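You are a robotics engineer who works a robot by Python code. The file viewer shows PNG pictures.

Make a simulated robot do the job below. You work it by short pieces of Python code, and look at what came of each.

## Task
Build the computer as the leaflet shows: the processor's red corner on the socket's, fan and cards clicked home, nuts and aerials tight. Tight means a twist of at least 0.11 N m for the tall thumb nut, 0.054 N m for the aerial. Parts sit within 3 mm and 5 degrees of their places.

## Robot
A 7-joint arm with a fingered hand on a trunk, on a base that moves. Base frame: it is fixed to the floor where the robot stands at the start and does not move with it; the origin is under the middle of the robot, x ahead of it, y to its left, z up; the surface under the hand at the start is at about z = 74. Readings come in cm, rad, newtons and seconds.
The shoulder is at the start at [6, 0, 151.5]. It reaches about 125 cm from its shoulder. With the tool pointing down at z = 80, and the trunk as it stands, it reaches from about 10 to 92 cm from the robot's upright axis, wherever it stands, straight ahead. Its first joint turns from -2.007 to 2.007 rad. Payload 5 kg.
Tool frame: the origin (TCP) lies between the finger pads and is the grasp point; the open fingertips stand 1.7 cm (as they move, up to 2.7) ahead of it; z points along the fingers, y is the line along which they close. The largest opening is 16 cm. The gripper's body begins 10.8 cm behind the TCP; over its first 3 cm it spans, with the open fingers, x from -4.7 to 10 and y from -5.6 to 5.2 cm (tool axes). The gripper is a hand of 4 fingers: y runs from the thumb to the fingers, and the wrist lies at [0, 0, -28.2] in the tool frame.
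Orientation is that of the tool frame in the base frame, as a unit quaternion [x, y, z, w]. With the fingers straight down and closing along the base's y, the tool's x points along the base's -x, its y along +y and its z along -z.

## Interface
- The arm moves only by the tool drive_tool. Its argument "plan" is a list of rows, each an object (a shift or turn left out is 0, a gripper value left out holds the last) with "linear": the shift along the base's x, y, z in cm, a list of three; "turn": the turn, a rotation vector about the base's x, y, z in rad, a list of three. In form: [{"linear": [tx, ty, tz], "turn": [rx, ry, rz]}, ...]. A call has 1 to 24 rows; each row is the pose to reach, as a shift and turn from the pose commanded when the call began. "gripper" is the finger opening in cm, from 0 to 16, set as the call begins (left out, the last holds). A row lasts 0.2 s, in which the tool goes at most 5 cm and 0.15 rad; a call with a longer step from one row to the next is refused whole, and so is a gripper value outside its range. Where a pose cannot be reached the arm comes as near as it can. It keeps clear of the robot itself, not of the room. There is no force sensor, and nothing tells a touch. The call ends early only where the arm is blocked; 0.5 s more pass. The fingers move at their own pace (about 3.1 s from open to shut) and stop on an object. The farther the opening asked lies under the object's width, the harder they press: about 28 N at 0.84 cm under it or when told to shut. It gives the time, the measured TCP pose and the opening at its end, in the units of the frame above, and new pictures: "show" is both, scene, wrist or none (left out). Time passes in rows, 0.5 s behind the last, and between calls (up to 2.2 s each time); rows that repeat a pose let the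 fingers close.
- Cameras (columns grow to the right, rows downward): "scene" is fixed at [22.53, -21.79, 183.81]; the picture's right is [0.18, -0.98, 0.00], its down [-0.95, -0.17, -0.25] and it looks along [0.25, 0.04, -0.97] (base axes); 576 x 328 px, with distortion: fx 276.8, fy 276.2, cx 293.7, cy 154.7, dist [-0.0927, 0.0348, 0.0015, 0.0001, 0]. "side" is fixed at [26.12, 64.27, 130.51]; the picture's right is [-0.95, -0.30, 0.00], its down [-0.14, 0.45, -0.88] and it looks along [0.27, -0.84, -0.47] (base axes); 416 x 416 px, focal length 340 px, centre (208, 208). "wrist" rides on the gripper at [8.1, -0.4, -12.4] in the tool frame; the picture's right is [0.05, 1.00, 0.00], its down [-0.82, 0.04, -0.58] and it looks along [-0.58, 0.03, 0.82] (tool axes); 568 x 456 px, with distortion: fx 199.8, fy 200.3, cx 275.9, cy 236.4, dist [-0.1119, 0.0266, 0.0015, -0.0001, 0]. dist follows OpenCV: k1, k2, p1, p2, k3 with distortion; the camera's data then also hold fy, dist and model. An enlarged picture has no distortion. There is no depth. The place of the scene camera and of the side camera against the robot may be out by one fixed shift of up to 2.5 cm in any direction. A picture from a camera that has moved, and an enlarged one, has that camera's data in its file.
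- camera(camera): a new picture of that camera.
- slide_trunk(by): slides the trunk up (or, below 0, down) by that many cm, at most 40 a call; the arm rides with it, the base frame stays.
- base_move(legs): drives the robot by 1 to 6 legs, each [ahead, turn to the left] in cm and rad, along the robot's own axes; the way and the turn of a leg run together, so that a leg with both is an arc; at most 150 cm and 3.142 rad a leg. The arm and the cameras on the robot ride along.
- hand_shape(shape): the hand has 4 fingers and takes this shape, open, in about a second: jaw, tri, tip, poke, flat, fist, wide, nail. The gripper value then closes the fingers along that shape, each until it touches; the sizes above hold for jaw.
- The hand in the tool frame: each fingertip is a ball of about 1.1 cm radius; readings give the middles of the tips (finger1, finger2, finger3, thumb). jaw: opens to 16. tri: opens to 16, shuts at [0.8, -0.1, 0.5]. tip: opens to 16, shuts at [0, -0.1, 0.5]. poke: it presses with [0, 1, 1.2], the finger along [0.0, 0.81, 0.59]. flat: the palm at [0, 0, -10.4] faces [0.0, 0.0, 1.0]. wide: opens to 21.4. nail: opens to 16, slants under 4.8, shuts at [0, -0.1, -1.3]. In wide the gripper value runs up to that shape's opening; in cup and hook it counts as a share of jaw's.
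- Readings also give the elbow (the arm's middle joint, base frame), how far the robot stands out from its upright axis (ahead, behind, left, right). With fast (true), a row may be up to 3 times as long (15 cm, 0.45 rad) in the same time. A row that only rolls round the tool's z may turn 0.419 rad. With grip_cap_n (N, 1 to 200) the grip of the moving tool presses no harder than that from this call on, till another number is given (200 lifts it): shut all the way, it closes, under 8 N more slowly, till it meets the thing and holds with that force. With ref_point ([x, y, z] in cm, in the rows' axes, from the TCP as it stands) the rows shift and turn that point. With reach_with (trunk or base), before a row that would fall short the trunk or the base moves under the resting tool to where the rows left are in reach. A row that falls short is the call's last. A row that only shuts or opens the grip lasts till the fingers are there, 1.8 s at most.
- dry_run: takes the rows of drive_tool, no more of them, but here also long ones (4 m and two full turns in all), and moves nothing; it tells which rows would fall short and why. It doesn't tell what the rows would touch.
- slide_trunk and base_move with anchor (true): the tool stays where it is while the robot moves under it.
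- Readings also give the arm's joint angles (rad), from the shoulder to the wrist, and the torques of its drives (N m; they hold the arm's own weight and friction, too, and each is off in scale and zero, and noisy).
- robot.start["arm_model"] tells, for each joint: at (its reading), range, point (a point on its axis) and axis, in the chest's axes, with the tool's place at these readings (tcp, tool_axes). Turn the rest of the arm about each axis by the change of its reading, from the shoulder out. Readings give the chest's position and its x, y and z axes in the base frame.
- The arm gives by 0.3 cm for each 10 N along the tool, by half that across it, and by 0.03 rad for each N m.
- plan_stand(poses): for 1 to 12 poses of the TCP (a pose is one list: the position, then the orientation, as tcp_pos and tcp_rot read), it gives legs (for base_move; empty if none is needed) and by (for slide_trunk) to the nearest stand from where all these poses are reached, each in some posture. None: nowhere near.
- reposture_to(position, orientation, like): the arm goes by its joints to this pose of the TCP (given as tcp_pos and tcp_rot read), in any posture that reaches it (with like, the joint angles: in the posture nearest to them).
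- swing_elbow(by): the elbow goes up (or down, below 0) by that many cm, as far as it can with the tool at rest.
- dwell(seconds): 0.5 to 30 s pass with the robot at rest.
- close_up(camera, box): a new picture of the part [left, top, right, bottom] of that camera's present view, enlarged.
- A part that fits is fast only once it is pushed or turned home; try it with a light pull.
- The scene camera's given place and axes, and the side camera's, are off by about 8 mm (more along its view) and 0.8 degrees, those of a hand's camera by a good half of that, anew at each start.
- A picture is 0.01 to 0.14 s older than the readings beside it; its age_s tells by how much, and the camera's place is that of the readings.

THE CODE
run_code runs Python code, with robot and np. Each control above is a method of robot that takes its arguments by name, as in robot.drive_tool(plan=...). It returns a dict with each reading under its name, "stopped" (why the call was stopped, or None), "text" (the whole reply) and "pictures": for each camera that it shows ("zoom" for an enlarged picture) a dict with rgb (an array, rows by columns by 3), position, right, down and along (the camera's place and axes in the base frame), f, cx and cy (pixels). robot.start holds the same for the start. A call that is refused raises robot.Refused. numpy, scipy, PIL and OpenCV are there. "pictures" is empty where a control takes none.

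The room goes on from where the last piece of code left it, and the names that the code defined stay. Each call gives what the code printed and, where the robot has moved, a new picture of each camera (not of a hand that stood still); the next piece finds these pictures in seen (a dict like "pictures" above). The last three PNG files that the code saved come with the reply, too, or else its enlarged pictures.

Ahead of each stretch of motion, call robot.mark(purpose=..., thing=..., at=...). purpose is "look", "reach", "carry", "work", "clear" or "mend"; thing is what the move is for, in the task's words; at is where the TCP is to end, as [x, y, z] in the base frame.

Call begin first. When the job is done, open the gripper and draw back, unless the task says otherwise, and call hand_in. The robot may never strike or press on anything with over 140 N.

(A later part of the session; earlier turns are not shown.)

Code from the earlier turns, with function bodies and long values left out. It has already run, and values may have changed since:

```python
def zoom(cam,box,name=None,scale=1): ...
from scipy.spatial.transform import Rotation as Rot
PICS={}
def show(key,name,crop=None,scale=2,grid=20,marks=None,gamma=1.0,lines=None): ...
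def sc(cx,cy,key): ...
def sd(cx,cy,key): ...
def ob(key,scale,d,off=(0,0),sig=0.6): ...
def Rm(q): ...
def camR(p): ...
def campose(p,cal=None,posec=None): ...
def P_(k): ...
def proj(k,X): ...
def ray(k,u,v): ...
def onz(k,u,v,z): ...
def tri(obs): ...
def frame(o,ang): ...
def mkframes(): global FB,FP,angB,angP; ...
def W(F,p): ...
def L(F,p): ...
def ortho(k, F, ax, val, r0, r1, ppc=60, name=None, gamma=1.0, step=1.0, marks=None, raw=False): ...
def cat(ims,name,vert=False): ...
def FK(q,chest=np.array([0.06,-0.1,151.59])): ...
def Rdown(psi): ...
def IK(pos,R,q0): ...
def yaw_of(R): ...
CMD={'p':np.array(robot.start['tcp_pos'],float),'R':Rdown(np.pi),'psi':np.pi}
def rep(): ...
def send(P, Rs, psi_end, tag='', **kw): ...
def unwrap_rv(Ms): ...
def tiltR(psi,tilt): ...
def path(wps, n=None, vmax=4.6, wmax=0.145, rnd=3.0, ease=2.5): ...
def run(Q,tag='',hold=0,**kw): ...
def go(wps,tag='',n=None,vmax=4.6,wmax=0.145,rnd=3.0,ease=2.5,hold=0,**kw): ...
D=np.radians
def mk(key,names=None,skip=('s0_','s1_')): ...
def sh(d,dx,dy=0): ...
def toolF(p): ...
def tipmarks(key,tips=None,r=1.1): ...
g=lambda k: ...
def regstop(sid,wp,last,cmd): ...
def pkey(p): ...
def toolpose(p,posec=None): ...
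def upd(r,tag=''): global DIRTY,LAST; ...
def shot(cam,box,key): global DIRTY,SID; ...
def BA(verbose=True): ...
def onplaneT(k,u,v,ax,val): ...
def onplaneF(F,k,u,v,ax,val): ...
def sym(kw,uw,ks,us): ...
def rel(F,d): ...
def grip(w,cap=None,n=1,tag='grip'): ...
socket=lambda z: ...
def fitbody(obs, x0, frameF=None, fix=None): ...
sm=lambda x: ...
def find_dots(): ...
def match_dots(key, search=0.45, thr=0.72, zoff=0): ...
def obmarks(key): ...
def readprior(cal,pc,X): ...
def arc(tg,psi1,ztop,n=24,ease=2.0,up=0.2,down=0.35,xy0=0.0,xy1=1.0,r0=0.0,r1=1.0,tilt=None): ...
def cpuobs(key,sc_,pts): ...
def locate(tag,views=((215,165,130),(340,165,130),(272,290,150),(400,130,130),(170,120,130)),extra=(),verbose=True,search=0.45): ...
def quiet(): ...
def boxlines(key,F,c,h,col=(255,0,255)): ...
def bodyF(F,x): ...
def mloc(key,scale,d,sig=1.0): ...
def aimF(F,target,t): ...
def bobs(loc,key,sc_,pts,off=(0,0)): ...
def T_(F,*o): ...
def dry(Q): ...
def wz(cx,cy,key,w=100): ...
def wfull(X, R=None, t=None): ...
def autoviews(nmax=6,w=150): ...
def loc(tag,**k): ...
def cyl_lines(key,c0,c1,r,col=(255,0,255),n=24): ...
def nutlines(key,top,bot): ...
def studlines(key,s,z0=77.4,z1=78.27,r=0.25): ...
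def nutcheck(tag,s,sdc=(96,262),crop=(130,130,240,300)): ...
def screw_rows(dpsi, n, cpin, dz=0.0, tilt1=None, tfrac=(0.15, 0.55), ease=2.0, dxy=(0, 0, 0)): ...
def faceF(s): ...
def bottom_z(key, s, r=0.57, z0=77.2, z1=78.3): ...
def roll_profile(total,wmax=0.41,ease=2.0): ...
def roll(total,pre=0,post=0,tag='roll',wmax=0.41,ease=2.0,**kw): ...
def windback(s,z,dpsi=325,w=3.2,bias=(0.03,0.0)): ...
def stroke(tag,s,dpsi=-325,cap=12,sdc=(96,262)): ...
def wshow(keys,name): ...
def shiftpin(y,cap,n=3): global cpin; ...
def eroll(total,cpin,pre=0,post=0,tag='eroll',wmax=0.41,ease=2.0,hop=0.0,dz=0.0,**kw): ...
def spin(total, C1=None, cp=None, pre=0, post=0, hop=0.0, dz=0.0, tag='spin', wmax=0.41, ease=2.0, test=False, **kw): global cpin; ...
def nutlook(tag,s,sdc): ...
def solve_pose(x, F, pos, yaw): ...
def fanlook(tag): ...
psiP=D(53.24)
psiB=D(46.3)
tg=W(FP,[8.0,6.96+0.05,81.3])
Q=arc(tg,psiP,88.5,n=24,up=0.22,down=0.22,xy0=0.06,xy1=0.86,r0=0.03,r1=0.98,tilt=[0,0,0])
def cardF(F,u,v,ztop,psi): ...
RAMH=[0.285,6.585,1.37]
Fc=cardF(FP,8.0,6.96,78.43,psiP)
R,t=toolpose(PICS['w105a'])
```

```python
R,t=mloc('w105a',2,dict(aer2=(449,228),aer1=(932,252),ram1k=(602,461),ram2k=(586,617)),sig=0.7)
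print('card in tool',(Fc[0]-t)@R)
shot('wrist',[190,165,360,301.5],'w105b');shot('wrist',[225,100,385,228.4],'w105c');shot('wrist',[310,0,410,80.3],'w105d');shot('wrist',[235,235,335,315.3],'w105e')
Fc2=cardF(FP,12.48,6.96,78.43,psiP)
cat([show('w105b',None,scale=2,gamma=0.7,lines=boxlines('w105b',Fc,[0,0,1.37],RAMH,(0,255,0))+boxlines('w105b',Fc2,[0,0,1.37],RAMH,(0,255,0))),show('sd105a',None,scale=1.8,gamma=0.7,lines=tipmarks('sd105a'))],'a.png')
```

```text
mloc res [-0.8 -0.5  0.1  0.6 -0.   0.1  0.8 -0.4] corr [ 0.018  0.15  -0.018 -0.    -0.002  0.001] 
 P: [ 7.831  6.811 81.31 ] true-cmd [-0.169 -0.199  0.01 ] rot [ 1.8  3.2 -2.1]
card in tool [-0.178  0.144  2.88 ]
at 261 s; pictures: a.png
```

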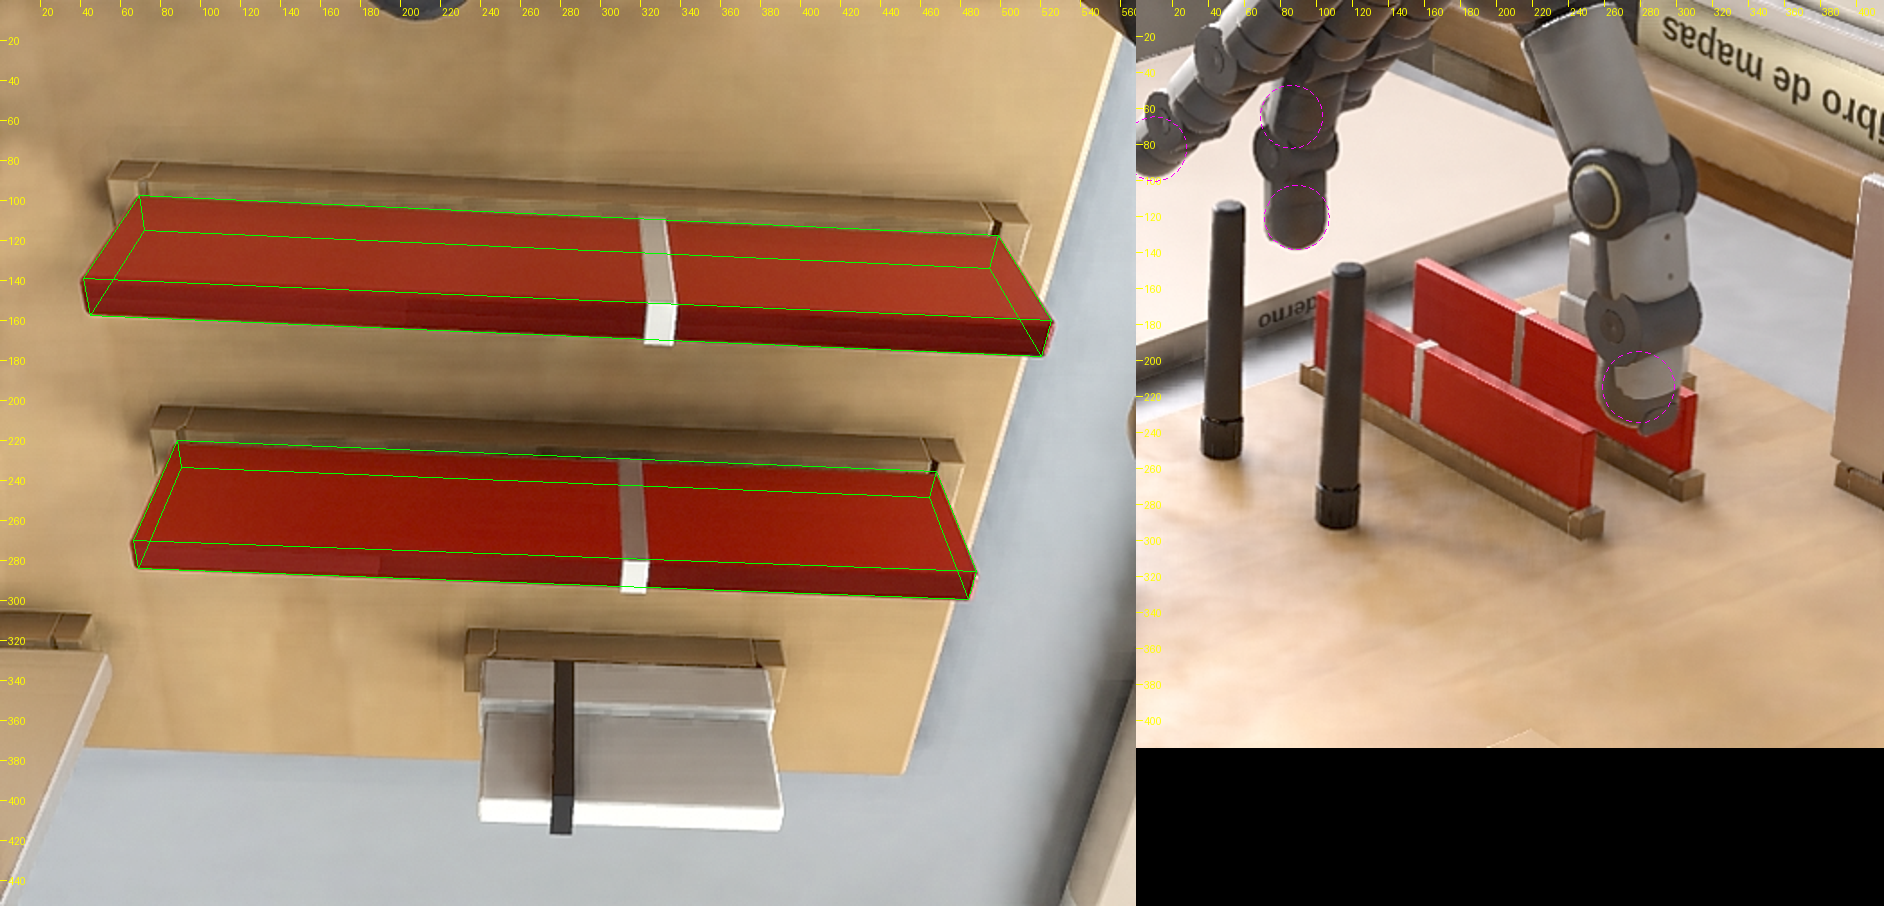

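```python
def descend(tg,fr=(0.12,0.36,0.62,0.82,0.94,1.0),tag='down',psi=None,tilt=None,**kw):
    p0=CMD['p'].copy();d=tg-p0;ps0=CMD['psi'];ps=ps0 if psi is None else psi;t0=CMD['tilt'];t1=t0 if tilt is None else np.array(tilt,float)
    Q=[]
    for i,f in enumerate(fr):
        g=min(1,(i+1)/2);Q.append(np.r_[p0+d*[g,g,f],ps0+(ps-ps0)*g,t0+(t1-t0)*g])
    return run(np.array(Q),tag,**kw)
tg=CMD['p']+CMD['R']@np.array([-0.13,0.06,3.25])
robot.mark(purpose='reach',thing='first memory card',at=[float(x) for x in tg])
descend(tg,tag='ram1 down',psi=psiP+0.002)
shot('wrist',[160,130,400,322.7],'w106a');sd(256,198,'sd106a')
R,t=toolpose(PICS['w106a']);print('card in tool',(Fc[0]-t)@R)
cat([show('w106a',None,scale=2,gamma=0.7,lines=boxlines('w106a',Fc,[0,0,1.37],RAMH,(0,255,0))+boxlines('w106a',Fc2,[0,0,1.37],RAMH,(0,255,0))),show('sd106a',None,scale=1.8,gamma=0.7)],'a.png')
```

```text
t 262.4 stop None tcp [45.58, -44.83, 78.15] err [-0.023 -0.037  0.1  ] rot err [-0.001  0.002 -0.002] psi 53.4 gap 14.07
  tips [[2.93, 12.31, -1.2], [-0.01, 8.09, 0.59], [-3.0, 12.12, -1.09], [-0.03, -8.46, 0.42]] 
  q [0.25, 1.717, -0.733, 1.541, -1.388, -0.74, 1.847] tau [-0.08, -45.16, -6.28, 4.94, -0.1, -0.08, -0.18] chest [-0.0, 0.01, 151.27]
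card in tool [ 0.115 -0.029 -0.445]
at 262 s; pictures: scene, wrist, side, a.png
```

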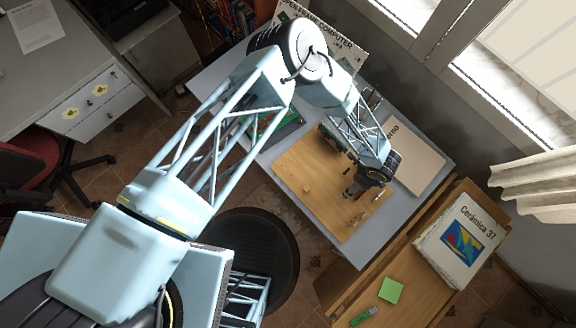

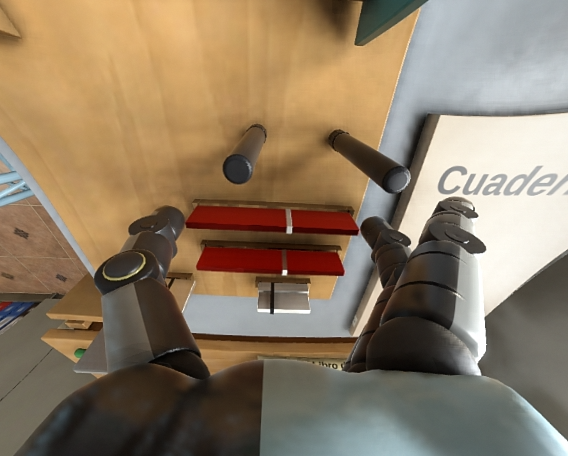

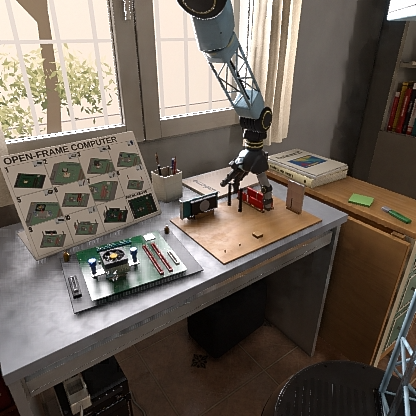

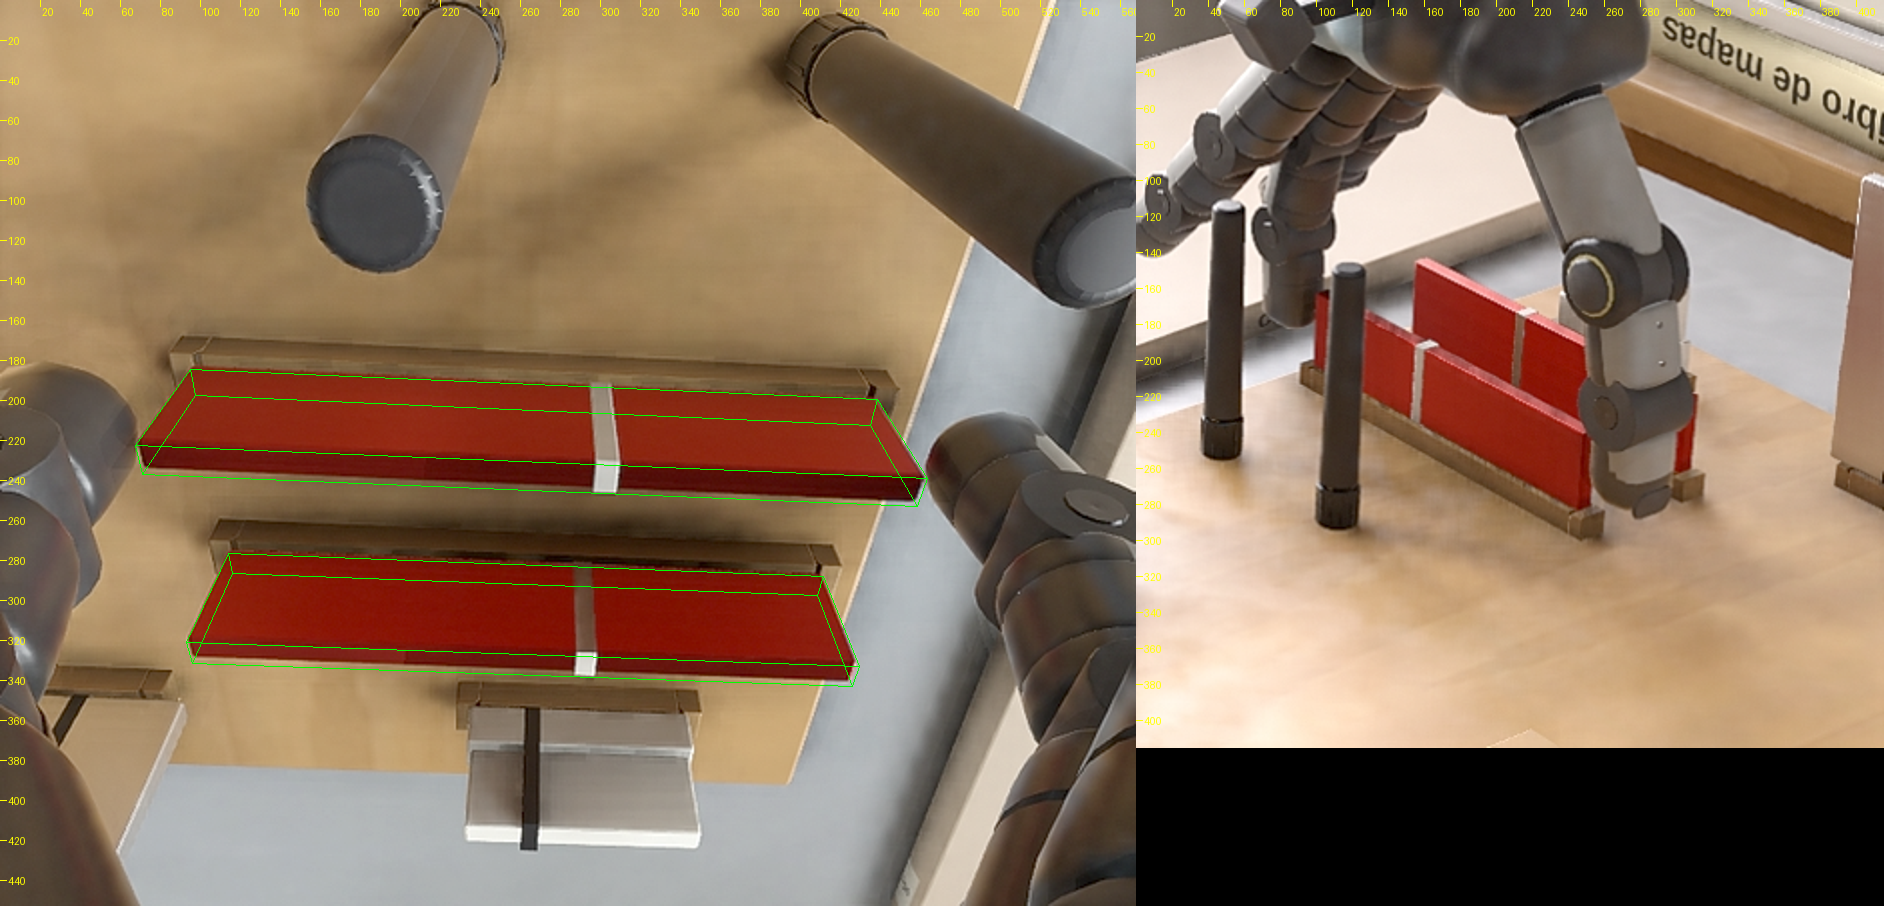

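```python
R,t=mloc('w106a',2,dict(aer2=(374,207),ram1k=(606,476),ram2k=(585,663)),sig=0.7)
print('card in tool',(Fc[0]-t)@R, Rot.from_matrix(R.T@Fc[1]).as_rotvec())
cat([show('w106a',None,scale=2,gamma=0.7,lines=boxlines('w106a',Fc,[0,0,1.37],RAMH,(0,255,0))+boxlines('w106a',Fc2,[0,0,1.37],RAMH,(0,255,0))+tipmarks('w106a'))],'a.png')
```

```text
mloc res [-0.4 -0.1  0.2  0.5  0.9 -0.2] corr [ 0.027  0.007  0.183 -0.002 -0.001  0.004] 
 P: [ 8.093  7.007 78.169] true-cmd [-0.037 -0.063  0.119] rot [ 2.1  0.8 -0. ]
card in tool [ 0.093 -0.046 -0.261] [ 0.002 -0.001  0.002]
at 262 s; pictures: a.png
```

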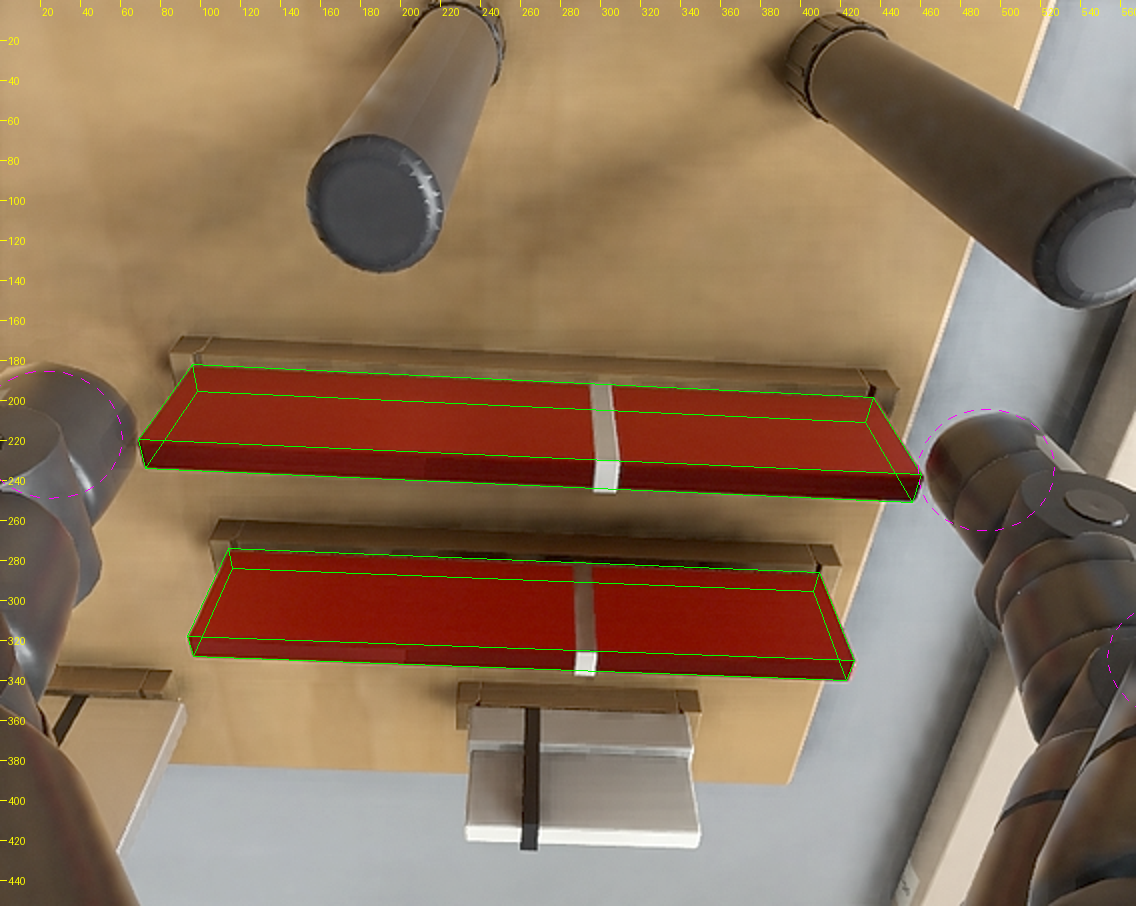

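```python
p=CMD['p']+CMD['R']@np.array([0.07,-0.03,0])
run(np.array([np.r_[p,CMD['psi'],0,0,0]]*4),'grip ram1',gripper=0,grip_cap_n=10)
shot('wrist',[160,130,400,322.7],'w107a')
robot.mark(purpose='carry',thing='first memory card',at=[float(x) for x in W(FB,[7.987,-3,79.4])])
run(np.array([np.r_[p+[0,0,z],CMD['psi'],0,0,0] for z in (0.15,0.45,0.9,1.5,2.0,2.2)]),'lift ram1')
shot('wrist',[170,140,390,316.6],'w108a');sd(256,198,'sd108a')
cat([show('w108a',None,scale=2,gamma=0.7),show('sd108a',None,crop=(60,60,320,320),scale=3,gamma=0.7)],'a.png')
```

```text
t 264.3 stop None tcp [45.75, -44.62, 78.08] err [0.129 0.098 0.03 ] rot err [ 0.001  0.003 -0.002] psi 53.4 gap 12.99
  tips [[3.02, 10.11, 0.24], [-0.06, 7.34, 0.72], [-3.05, 9.98, 0.27], [-0.01, -7.7, 0.54]] 
  q [0.25, 1.717, -0.733, 1.541, -1.389, -0.74, 1.848] tau [-1.51, -42.39, -5.93, 5.15, 0.1, 0.19, -0.22] chest [-0.01, 0.01, 151.27]
t 266.0 stop None tcp [45.78, -44.81, 80.33] err [ 0.159 -0.092  0.08 ] rot err [ 0.     0.    -0.002] psi 53.4 gap 13.36
  tips [[3.01, 9.67, 0.33], [0.01, 7.27, 0.7], [-3.05, 9.98, 0.27], [-0.02, -7.74, 0.52]] 
  q [0.239, 1.681, -0.74, 1.585, -1.395, -0.75, 1.834] tau [-1.61, -45.02, -7.52, 2.91, 0.03, -0.21, -0.09] chest [0.01, 0.01, 151.33]
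at 266 s; pictures: scene, wrist, side, a.png
```

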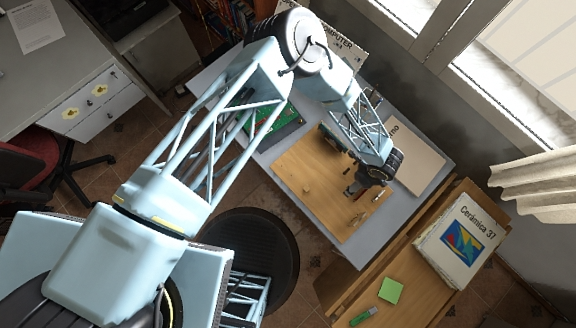

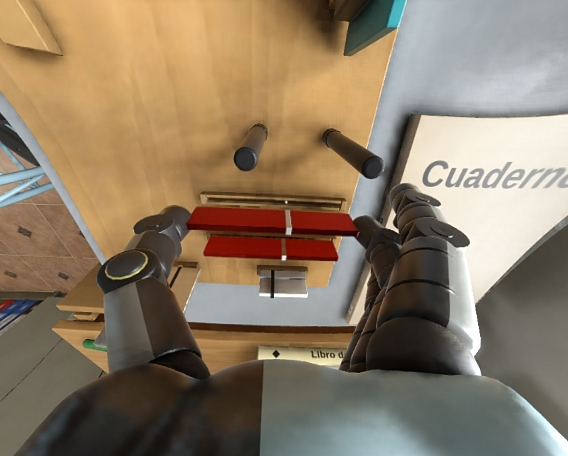

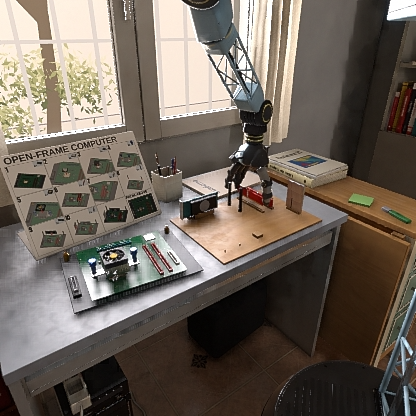

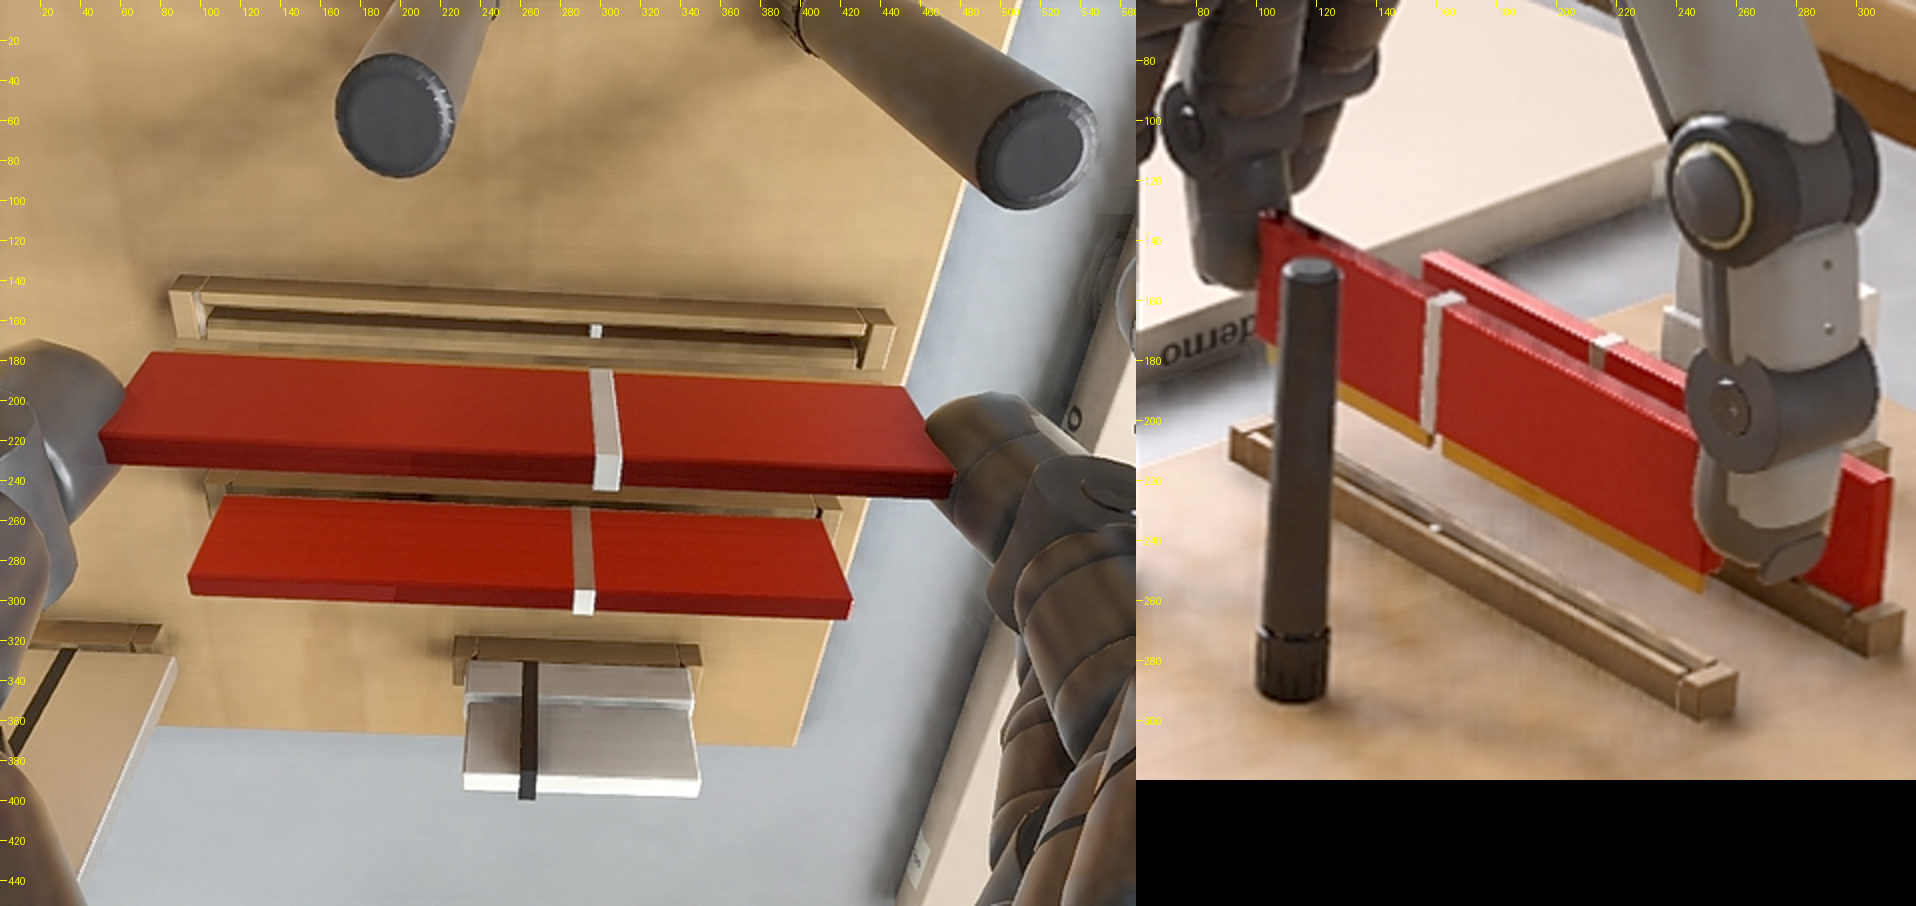

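```python
R,t=mloc('w108a',2,dict(aer2=(394,118),aer1=(1034,154),ram2k=(584,602)),sig=0.7)
hb=2.74;hl=6.59;ht=0.285
rl=dict(tf=[ht,-hl,0],tf2=[-ht,-hl,0],tb=[ht,hl,0],tb2=[-ht,hl,0],bf=[ht,-hl,hb],bb=[ht,hl,hb],bf2=[-ht,-hl,hb])
obs=bobs(rl,'w108a',2,dict(tf=(99,436),tf2=(107,464),tb2=(949,499),bf=(151,352),bb=(904,387)))+bobs(rl,'sd108a',3,dict(bf=(565,572),tb=(123,213)),off=(60,60))
xr,res=fitbody(obs,[0,0,-0.3,0,0,0]);print(xr,res)
Fb=bodyF(toolF('w108a'),xr)
print('tongue',onplaneF(Fb,'sd108a',249.3,257.7,0,0.09),onplaneF(Fb,'sd108a',103.7,180,0,0.09),onplaneF(Fb,'sd108a',60+296/3,60+448/3,0,0.09),onplaneF(Fb,'sd108a',60+307/3,60+453/3,0,0.09))
cat([show('w108a',None,crop=(30,140,510,290),scale=3.5,gamma=0.7,lines=boxlines('w108a',Fb,[0,0,hb/2],[ht,hl,hb/2],(0,255,0))),ortho('sd108a',Fb,0,0.09,(-7.5,7.5),(-0.5,4),110,step=0.5)],'a.png',vert=True)
```

```text
mloc res [-0.5  0.3  0.3 -0.1  0.2 -1.1] corr [ 0.172  0.134 -0.041  0.002 -0.002  0.003] 
 P: [ 7.881  7.001 80.372] true-cmd [-0.179 -0.039  0.122] rot [ 0.9  2.  -1. ]
[-0.026 -0.017 -0.248  0.007 -0.011  0.001] [-0.795 -0.799 -0.883  1.036 -0.938  0.49   2.463  0.143 -0.381 -0.688 -0.917 -0.844 -0.708  0.121]
tongue [ 0.09  -6.591  3.306] [0.09  6.344 3.259] [0.09  1.226 3.277] [0.09  0.896 3.26 ]
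at 266 s; pictures: a.png
```

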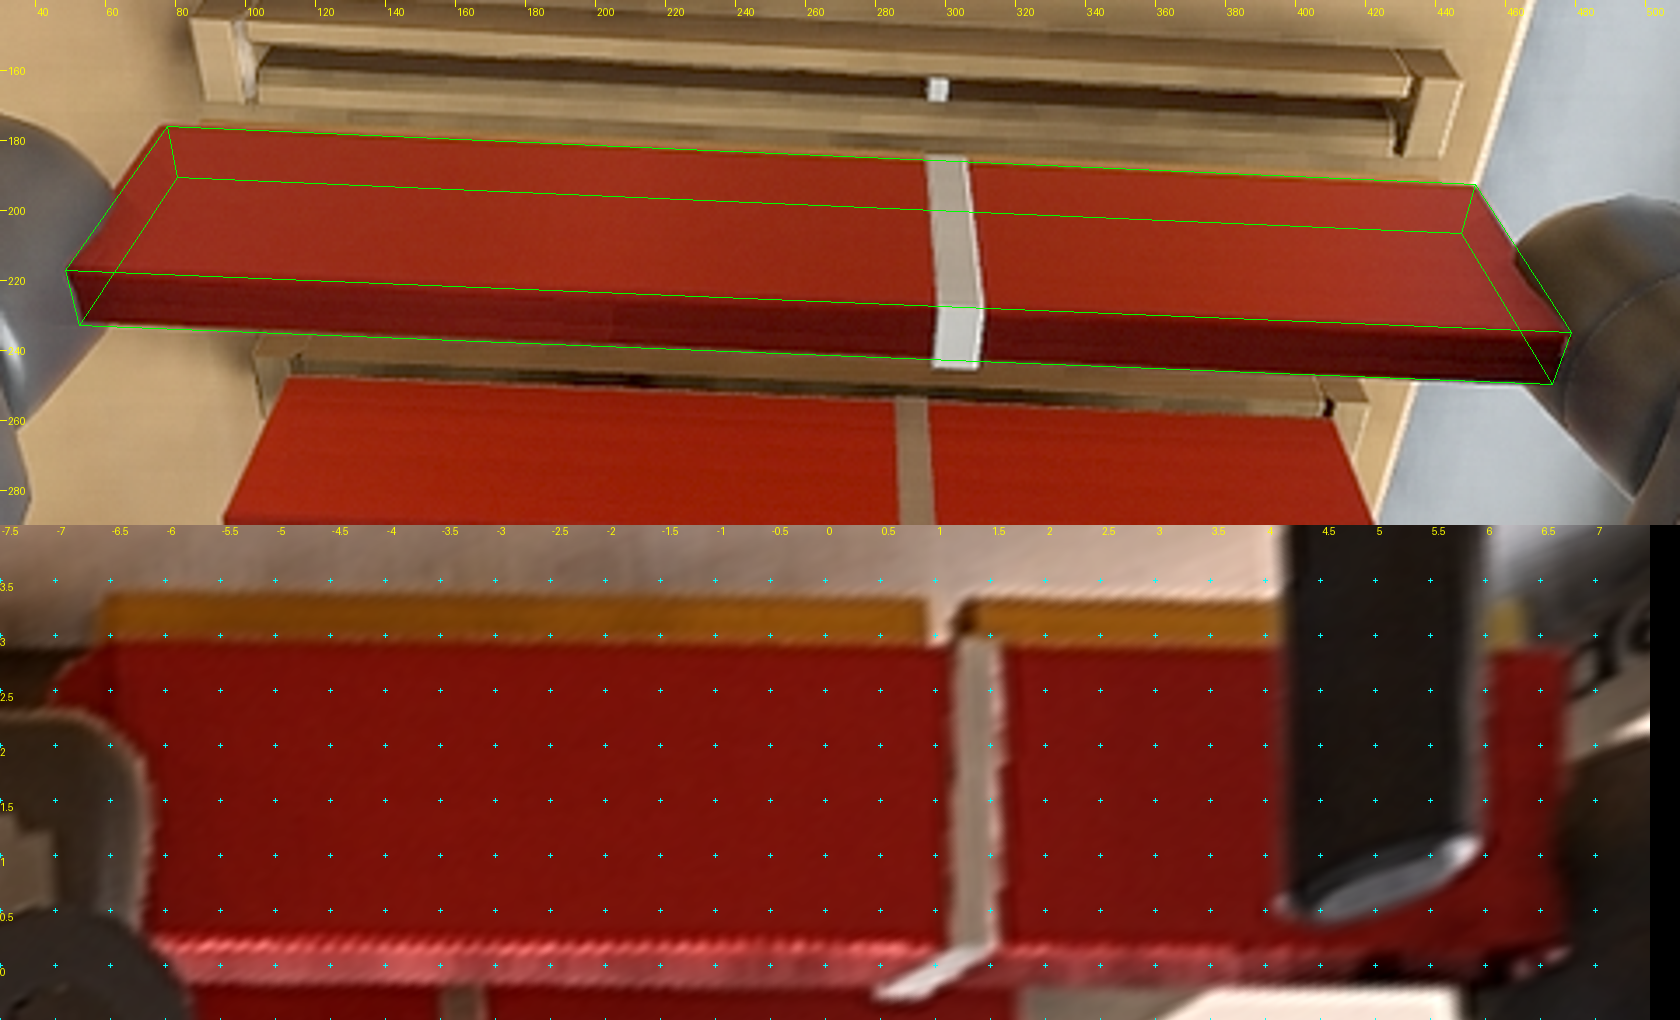

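```python
pr,psr,tr=solve_pose(xr,FB,[7.987,-3.0,80.65],psiB);print(pr,np.degrees(psr),tr)
Q=arc(pr,psr,88.4,n=24,up=0.25,down=0.32,xy0=0.08,xy1=0.88,r0=0.25,r1=0.8,tilt=tr)
print(np.round(np.c_[L(FP,Q[:,:3]),np.degrees(Q[:,3])],1));dry(Q)
```

```text
[62.001 -3.953 80.402] 46.38268034193912 [-0.007  0.011  0.   ]
arc max step 3.58 cm 0.010 rad
[[  8.1   7.   80.4  53.4]
 [  8.1   7.   81.6  53.4]
 [  7.9   7.   83.5  53.4]
 [  7.1   6.8  85.6  53.4]
 [  5.7   6.4  87.4  53.4]
 [  3.7   5.9  88.4  53.4]
 [  1.3   5.2  88.4  52.9]
 [ -1.5   4.5  88.4  52.4]
 [ -4.6   3.7  88.4  51.8]
 [ -7.9   2.8  88.4  51.3]
 [-11.3   1.9  88.4  50.7]
 [-14.8   1.   88.4  50.2]
 [-18.2   0.1  88.4  49.6]
 [-21.5  -0.8  88.4  49.1]
 [-24.6  -1.6  88.4  48.5]
 [-27.4  -2.4  88.4  48. ]
 [-29.9  -3.   88.1  47.4]
 [-31.9  -3.6  87.1  46.9]
 [-33.3  -4.   85.7  46.4]
 [-34.2  -4.2  84.1  46.4]
 [-34.4  -4.2  82.5  46.4]
 [-34.4  -4.2  81.3  46.4]
 [-34.4  -4.2  80.5  46.4]
 [-34.4  -4.2  80.4  46.4]]
every row is in reach
at 266 s; pictures: scene, wrist, side
```

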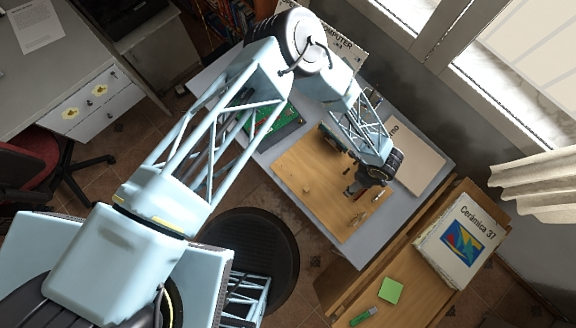

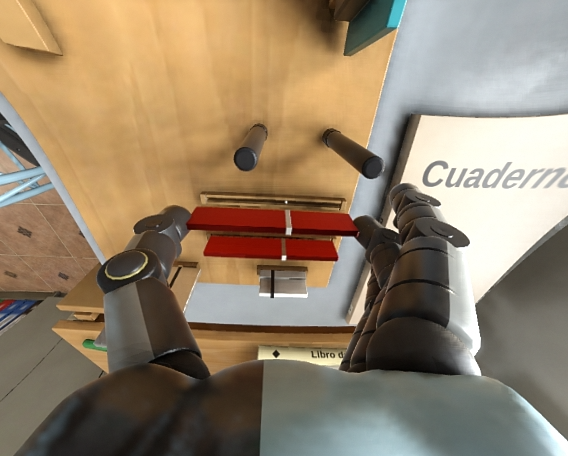

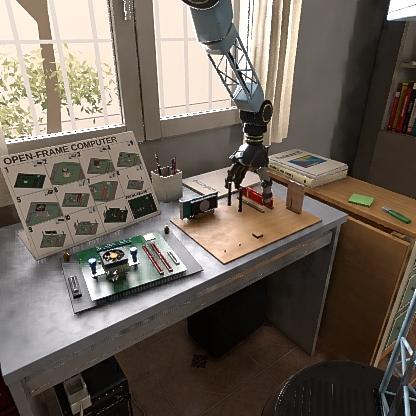

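```python
run(Q,'carry ram1')
def slotlook(tag,x,F,half,sdc,wbox=(170,140,390,316.6),wcrop=(30,100,510,290),scrop=(100,130,330,330),depth=3.33):
    R,t=loc('w'+tag)
    shot('wrist',list(wbox),f'w{tag}a');sd(*sdc,f'sd{tag}a')
    Fb=bodyF(toolF(f'w{tag}a'),x)
    print('top',L(FB,Fb[0]),'tongue ends',L(FB,W(Fb,[0,-half[1],depth])),L(FB,W(Fb,[0,half[1],depth])),'rot',np.round(Rot.from_matrix(Fb[1]@F.T).as_rotvec()@FB[1],4))
    sw=1100/(wcrop[2]-wcrop[0]);ss=800/(scrop[2]-scrop[0])
    cat([show(f'w{tag}a',None,crop=wcrop,scale=sw,gamma=0.7,lines=boxlines(f'w{tag}a',Fb,[0,0,half[2]],half,(0,255,255))),show(f'sd{tag}a',None,crop=scrop,scale=ss,gamma=0.7,lines=boxlines(f'sd{tag}a',Fb,[0,0,half[2]],half,(0,255,255)))],'a.png')
    return Fb
RAMH=[ht,hl,hb/2]
Fb=slotlook('109',xr,Rdown(psiB),RAMH,(157,252),scrop=(80,80,340,360))
```

```text
t 271.0 stop None tcp [62.2, -4.07, 80.34] err [ 0.199 -0.117 -0.062] rot err [ 0.001 -0.003  0.002] psi 46.4 gap 13.36
  tips [[3.01, 9.67, 0.33], [0.01, 7.27, 0.7], [-3.05, 9.98, 0.27], [-0.02, -7.74, 0.52]] 
  q [-0.346, 1.517, -0.469, 1.693, -1.415, -0.475, 2.48] tau [-0.87, -45.5, -3.9, 3.04, 0.08, 0.19, -0.09] chest [0.08, 0.02, 150.92]
locate 35 dots rms 0.86 B: [ 7.975 -2.935 80.424] true-cmd [0.017 0.046 0.021] rot(B axes, mrad) [0.3 4.4 4.5] corr [ 0.052  0.012 -0.13   0.     0.     0.001]
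top [ 8.006 -2.954 80.671] tongue ends [ 8.02  -9.543 77.339] [ 7.961  3.637 77.344] rot [0.    0.004 0.004]
at 271 s; pictures: scene, wrist, side, a.png
```

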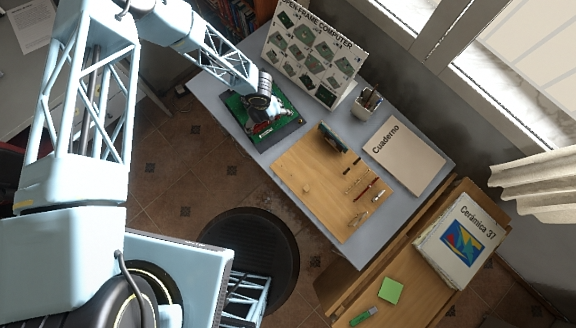

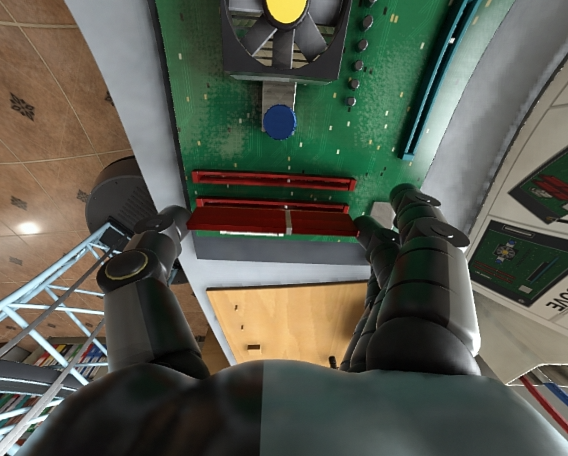

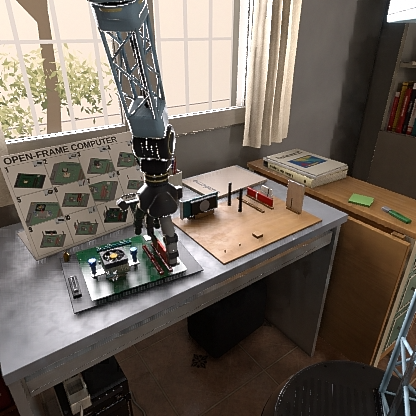

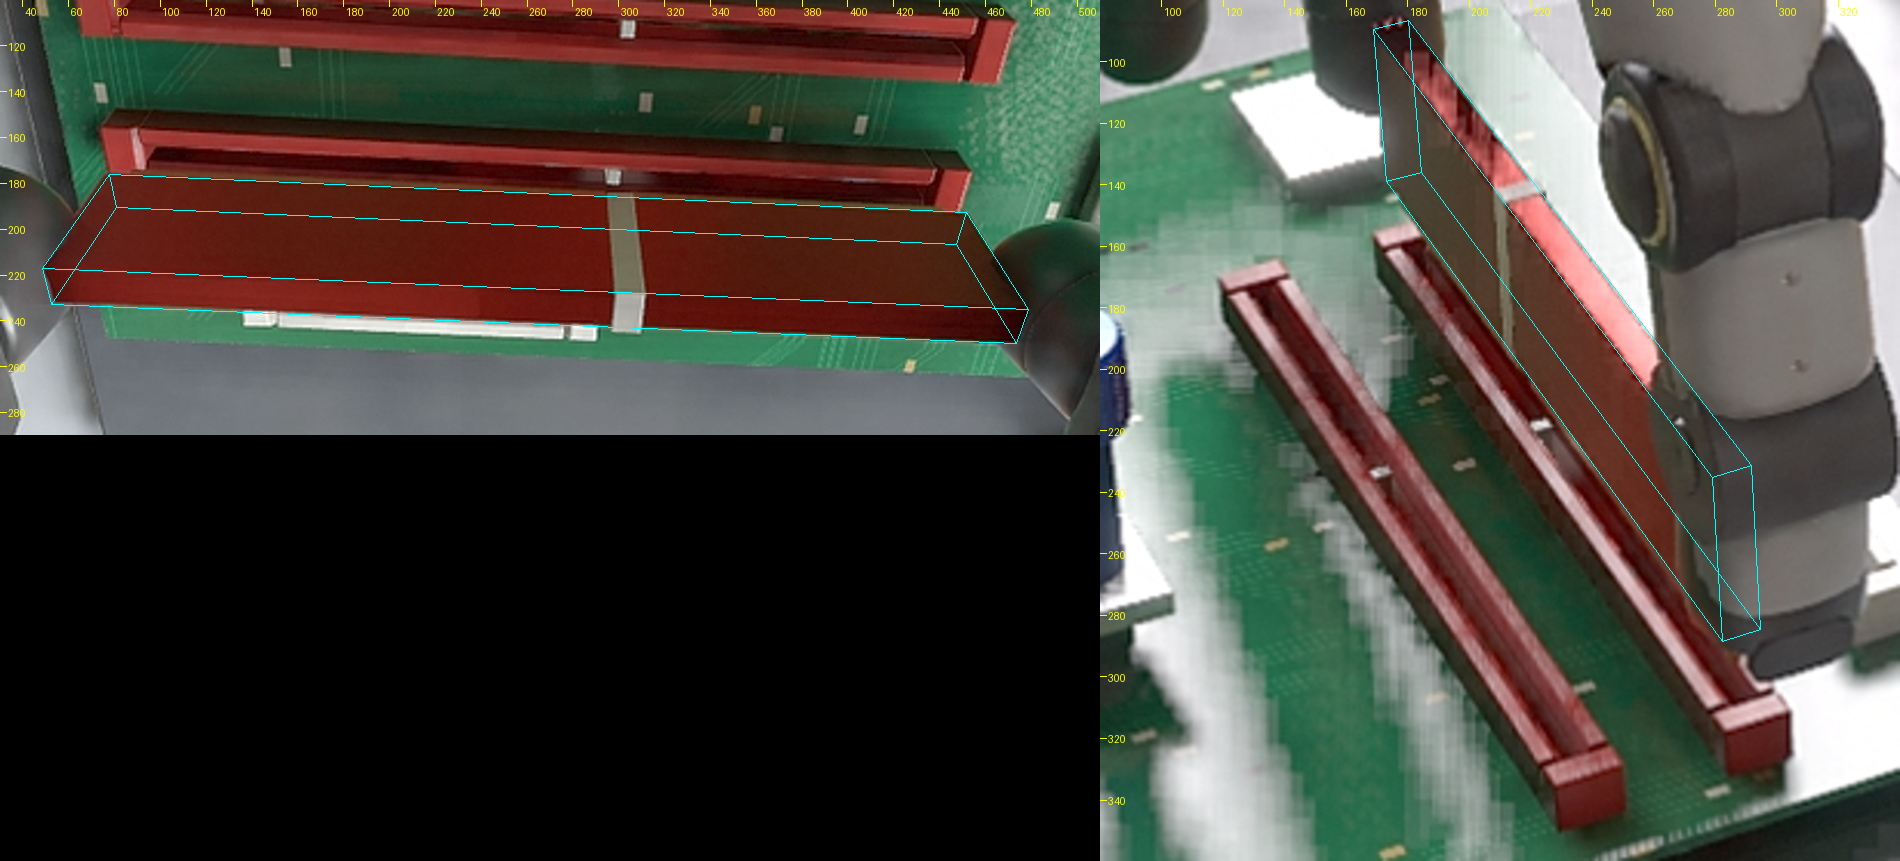

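```python
tg=rel(FB,[0.0,-0.04,-1.15])
descend(tg,fr=(0.12,0.3,0.48,0.66,0.84,1.0),tag='ram1 in',psi=CMD['psi']-0.003)
Fb=slotlook('110',xr,Rdown(psiB),RAMH,(157,252),scrop=(80,80,340,360))
```

```text
t 272.5 stop None tcp [62.21, -4.0, 79.53] err [ 0.238 -0.075  0.278] rot err [ 0.001 -0.003 -0.001] psi 46.2 gap 13.34
  tips [[3.01, 9.67, 0.33], [-0.02, 7.28, 0.58], [-3.05, 9.98, 0.27], [-0.02, -7.74, 0.52]] 
  q [-0.342, 1.531, -0.463, 1.674, -1.415, -0.468, 2.492] tau [-1.46, -40.91, -1.75, 2.57, 0.32, 0.04, -0.12] chest [0.04, 0.05, 151.03]
locate 32 dots rms 0.88 B: [ 7.861 -2.908 79.564] true-cmd [-0.097  0.113  0.311] rot(B axes, mrad) [ 0.6  4.8 -0.3] corr [ 0.053  0.062 -0.071  0.     0.001  0.   ]
top [ 7.891 -2.927 79.811] tongue ends [ 7.853 -9.515 76.478] [ 7.896  3.665 76.485] rot [ 0.001  0.005 -0.003]
at 273 s; pictures: scene, wrist, side, a.png
```

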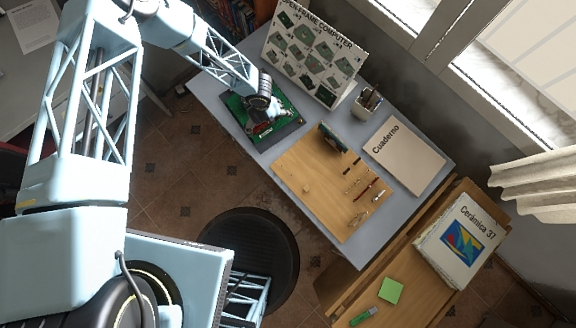

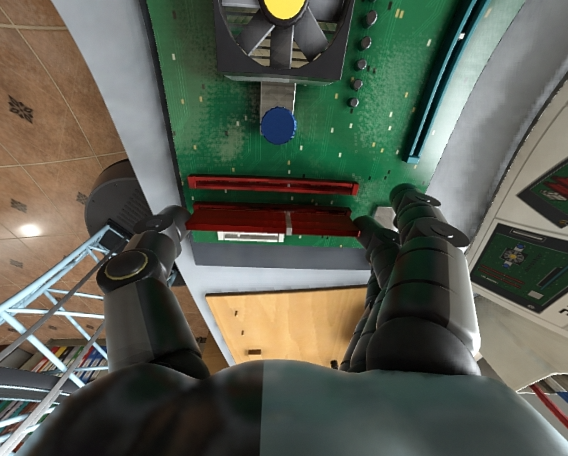

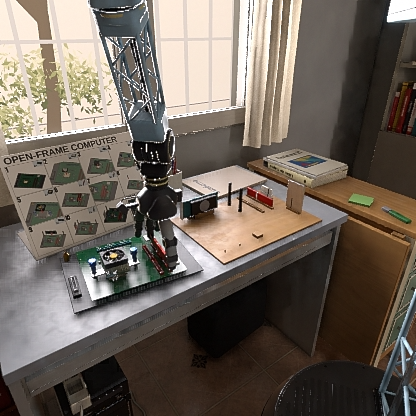

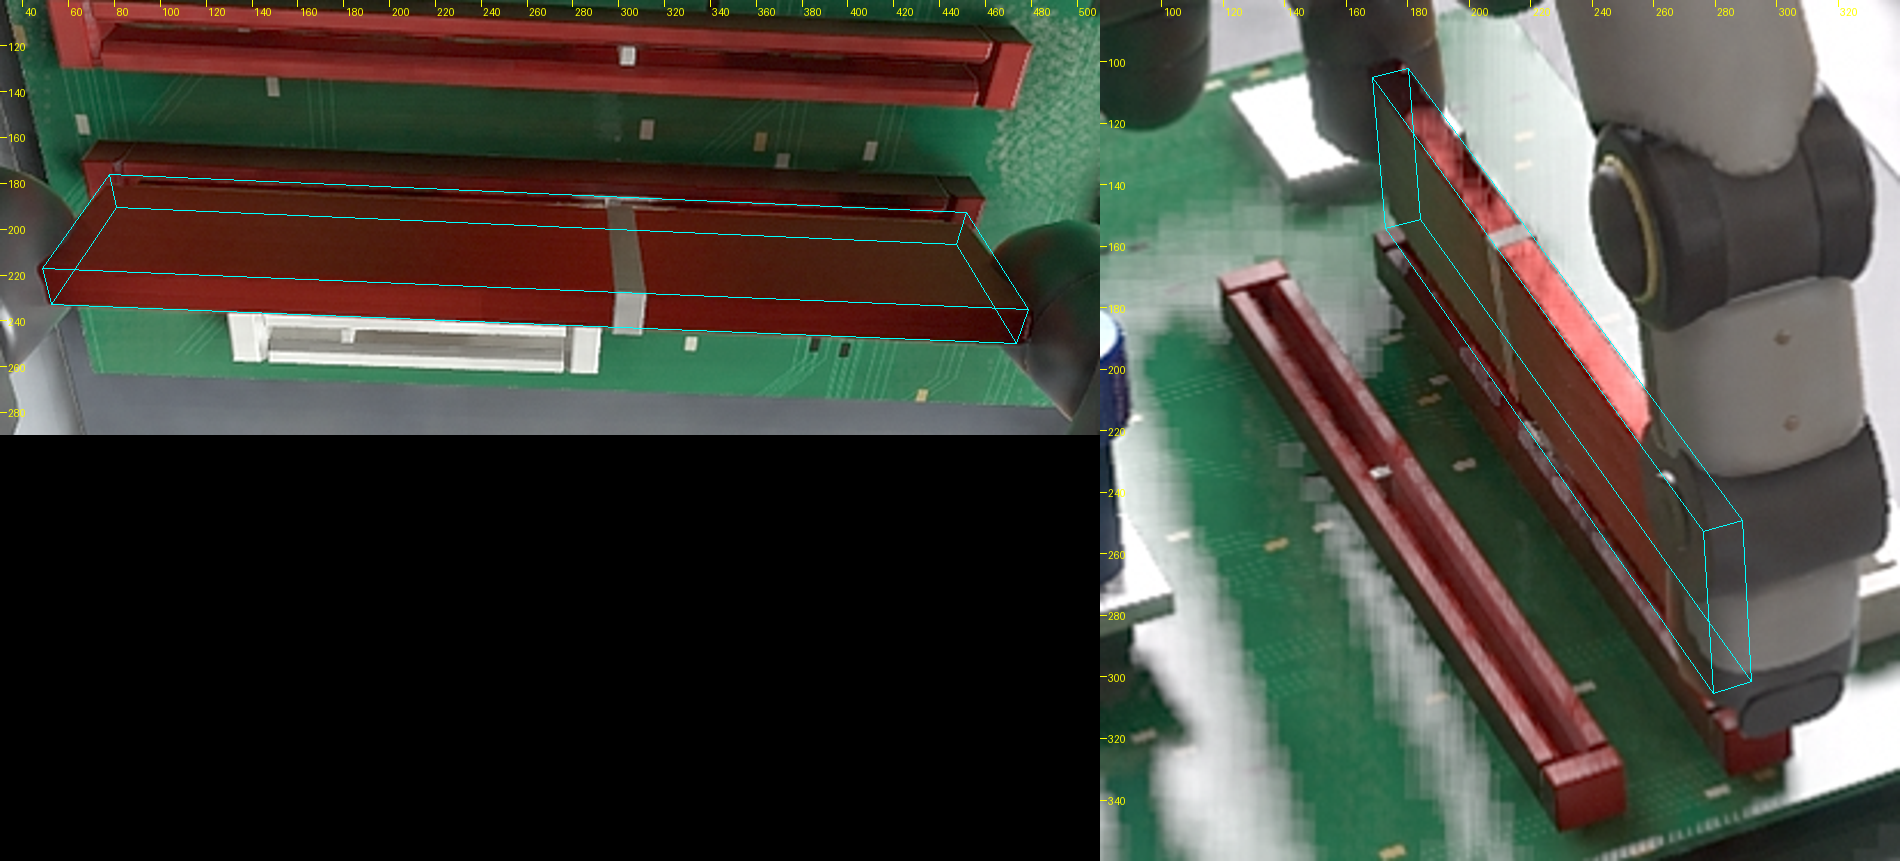

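```python
shot('wrist',[175,185,255,249.2],'w110l');shot('wrist',[300,190,380,254.2],'w110r');shot('wrist',[250,190,330,254.2],'w110m')
cat([show(k,None,scale=1.1,gamma=0.55,lines=boxlines(k,Fb,[0,0,hb/2],RAMH,(0,255,255))) for k in ['w110l','w110m','w110r']],'a.png')
cat([ortho('sd110a',FB,0,7.70,(-10.5,4.5),(75.5,80.5),110,step=0.5,gamma=0.6),ortho('w110a',FB,0,7.70,(-10.5,4.5),(75.5,80.5),110,step=0.5,gamma=0.6)],'b.png',vert=True)
```

```text
at 273 s; pictures: a.png, b.png
```

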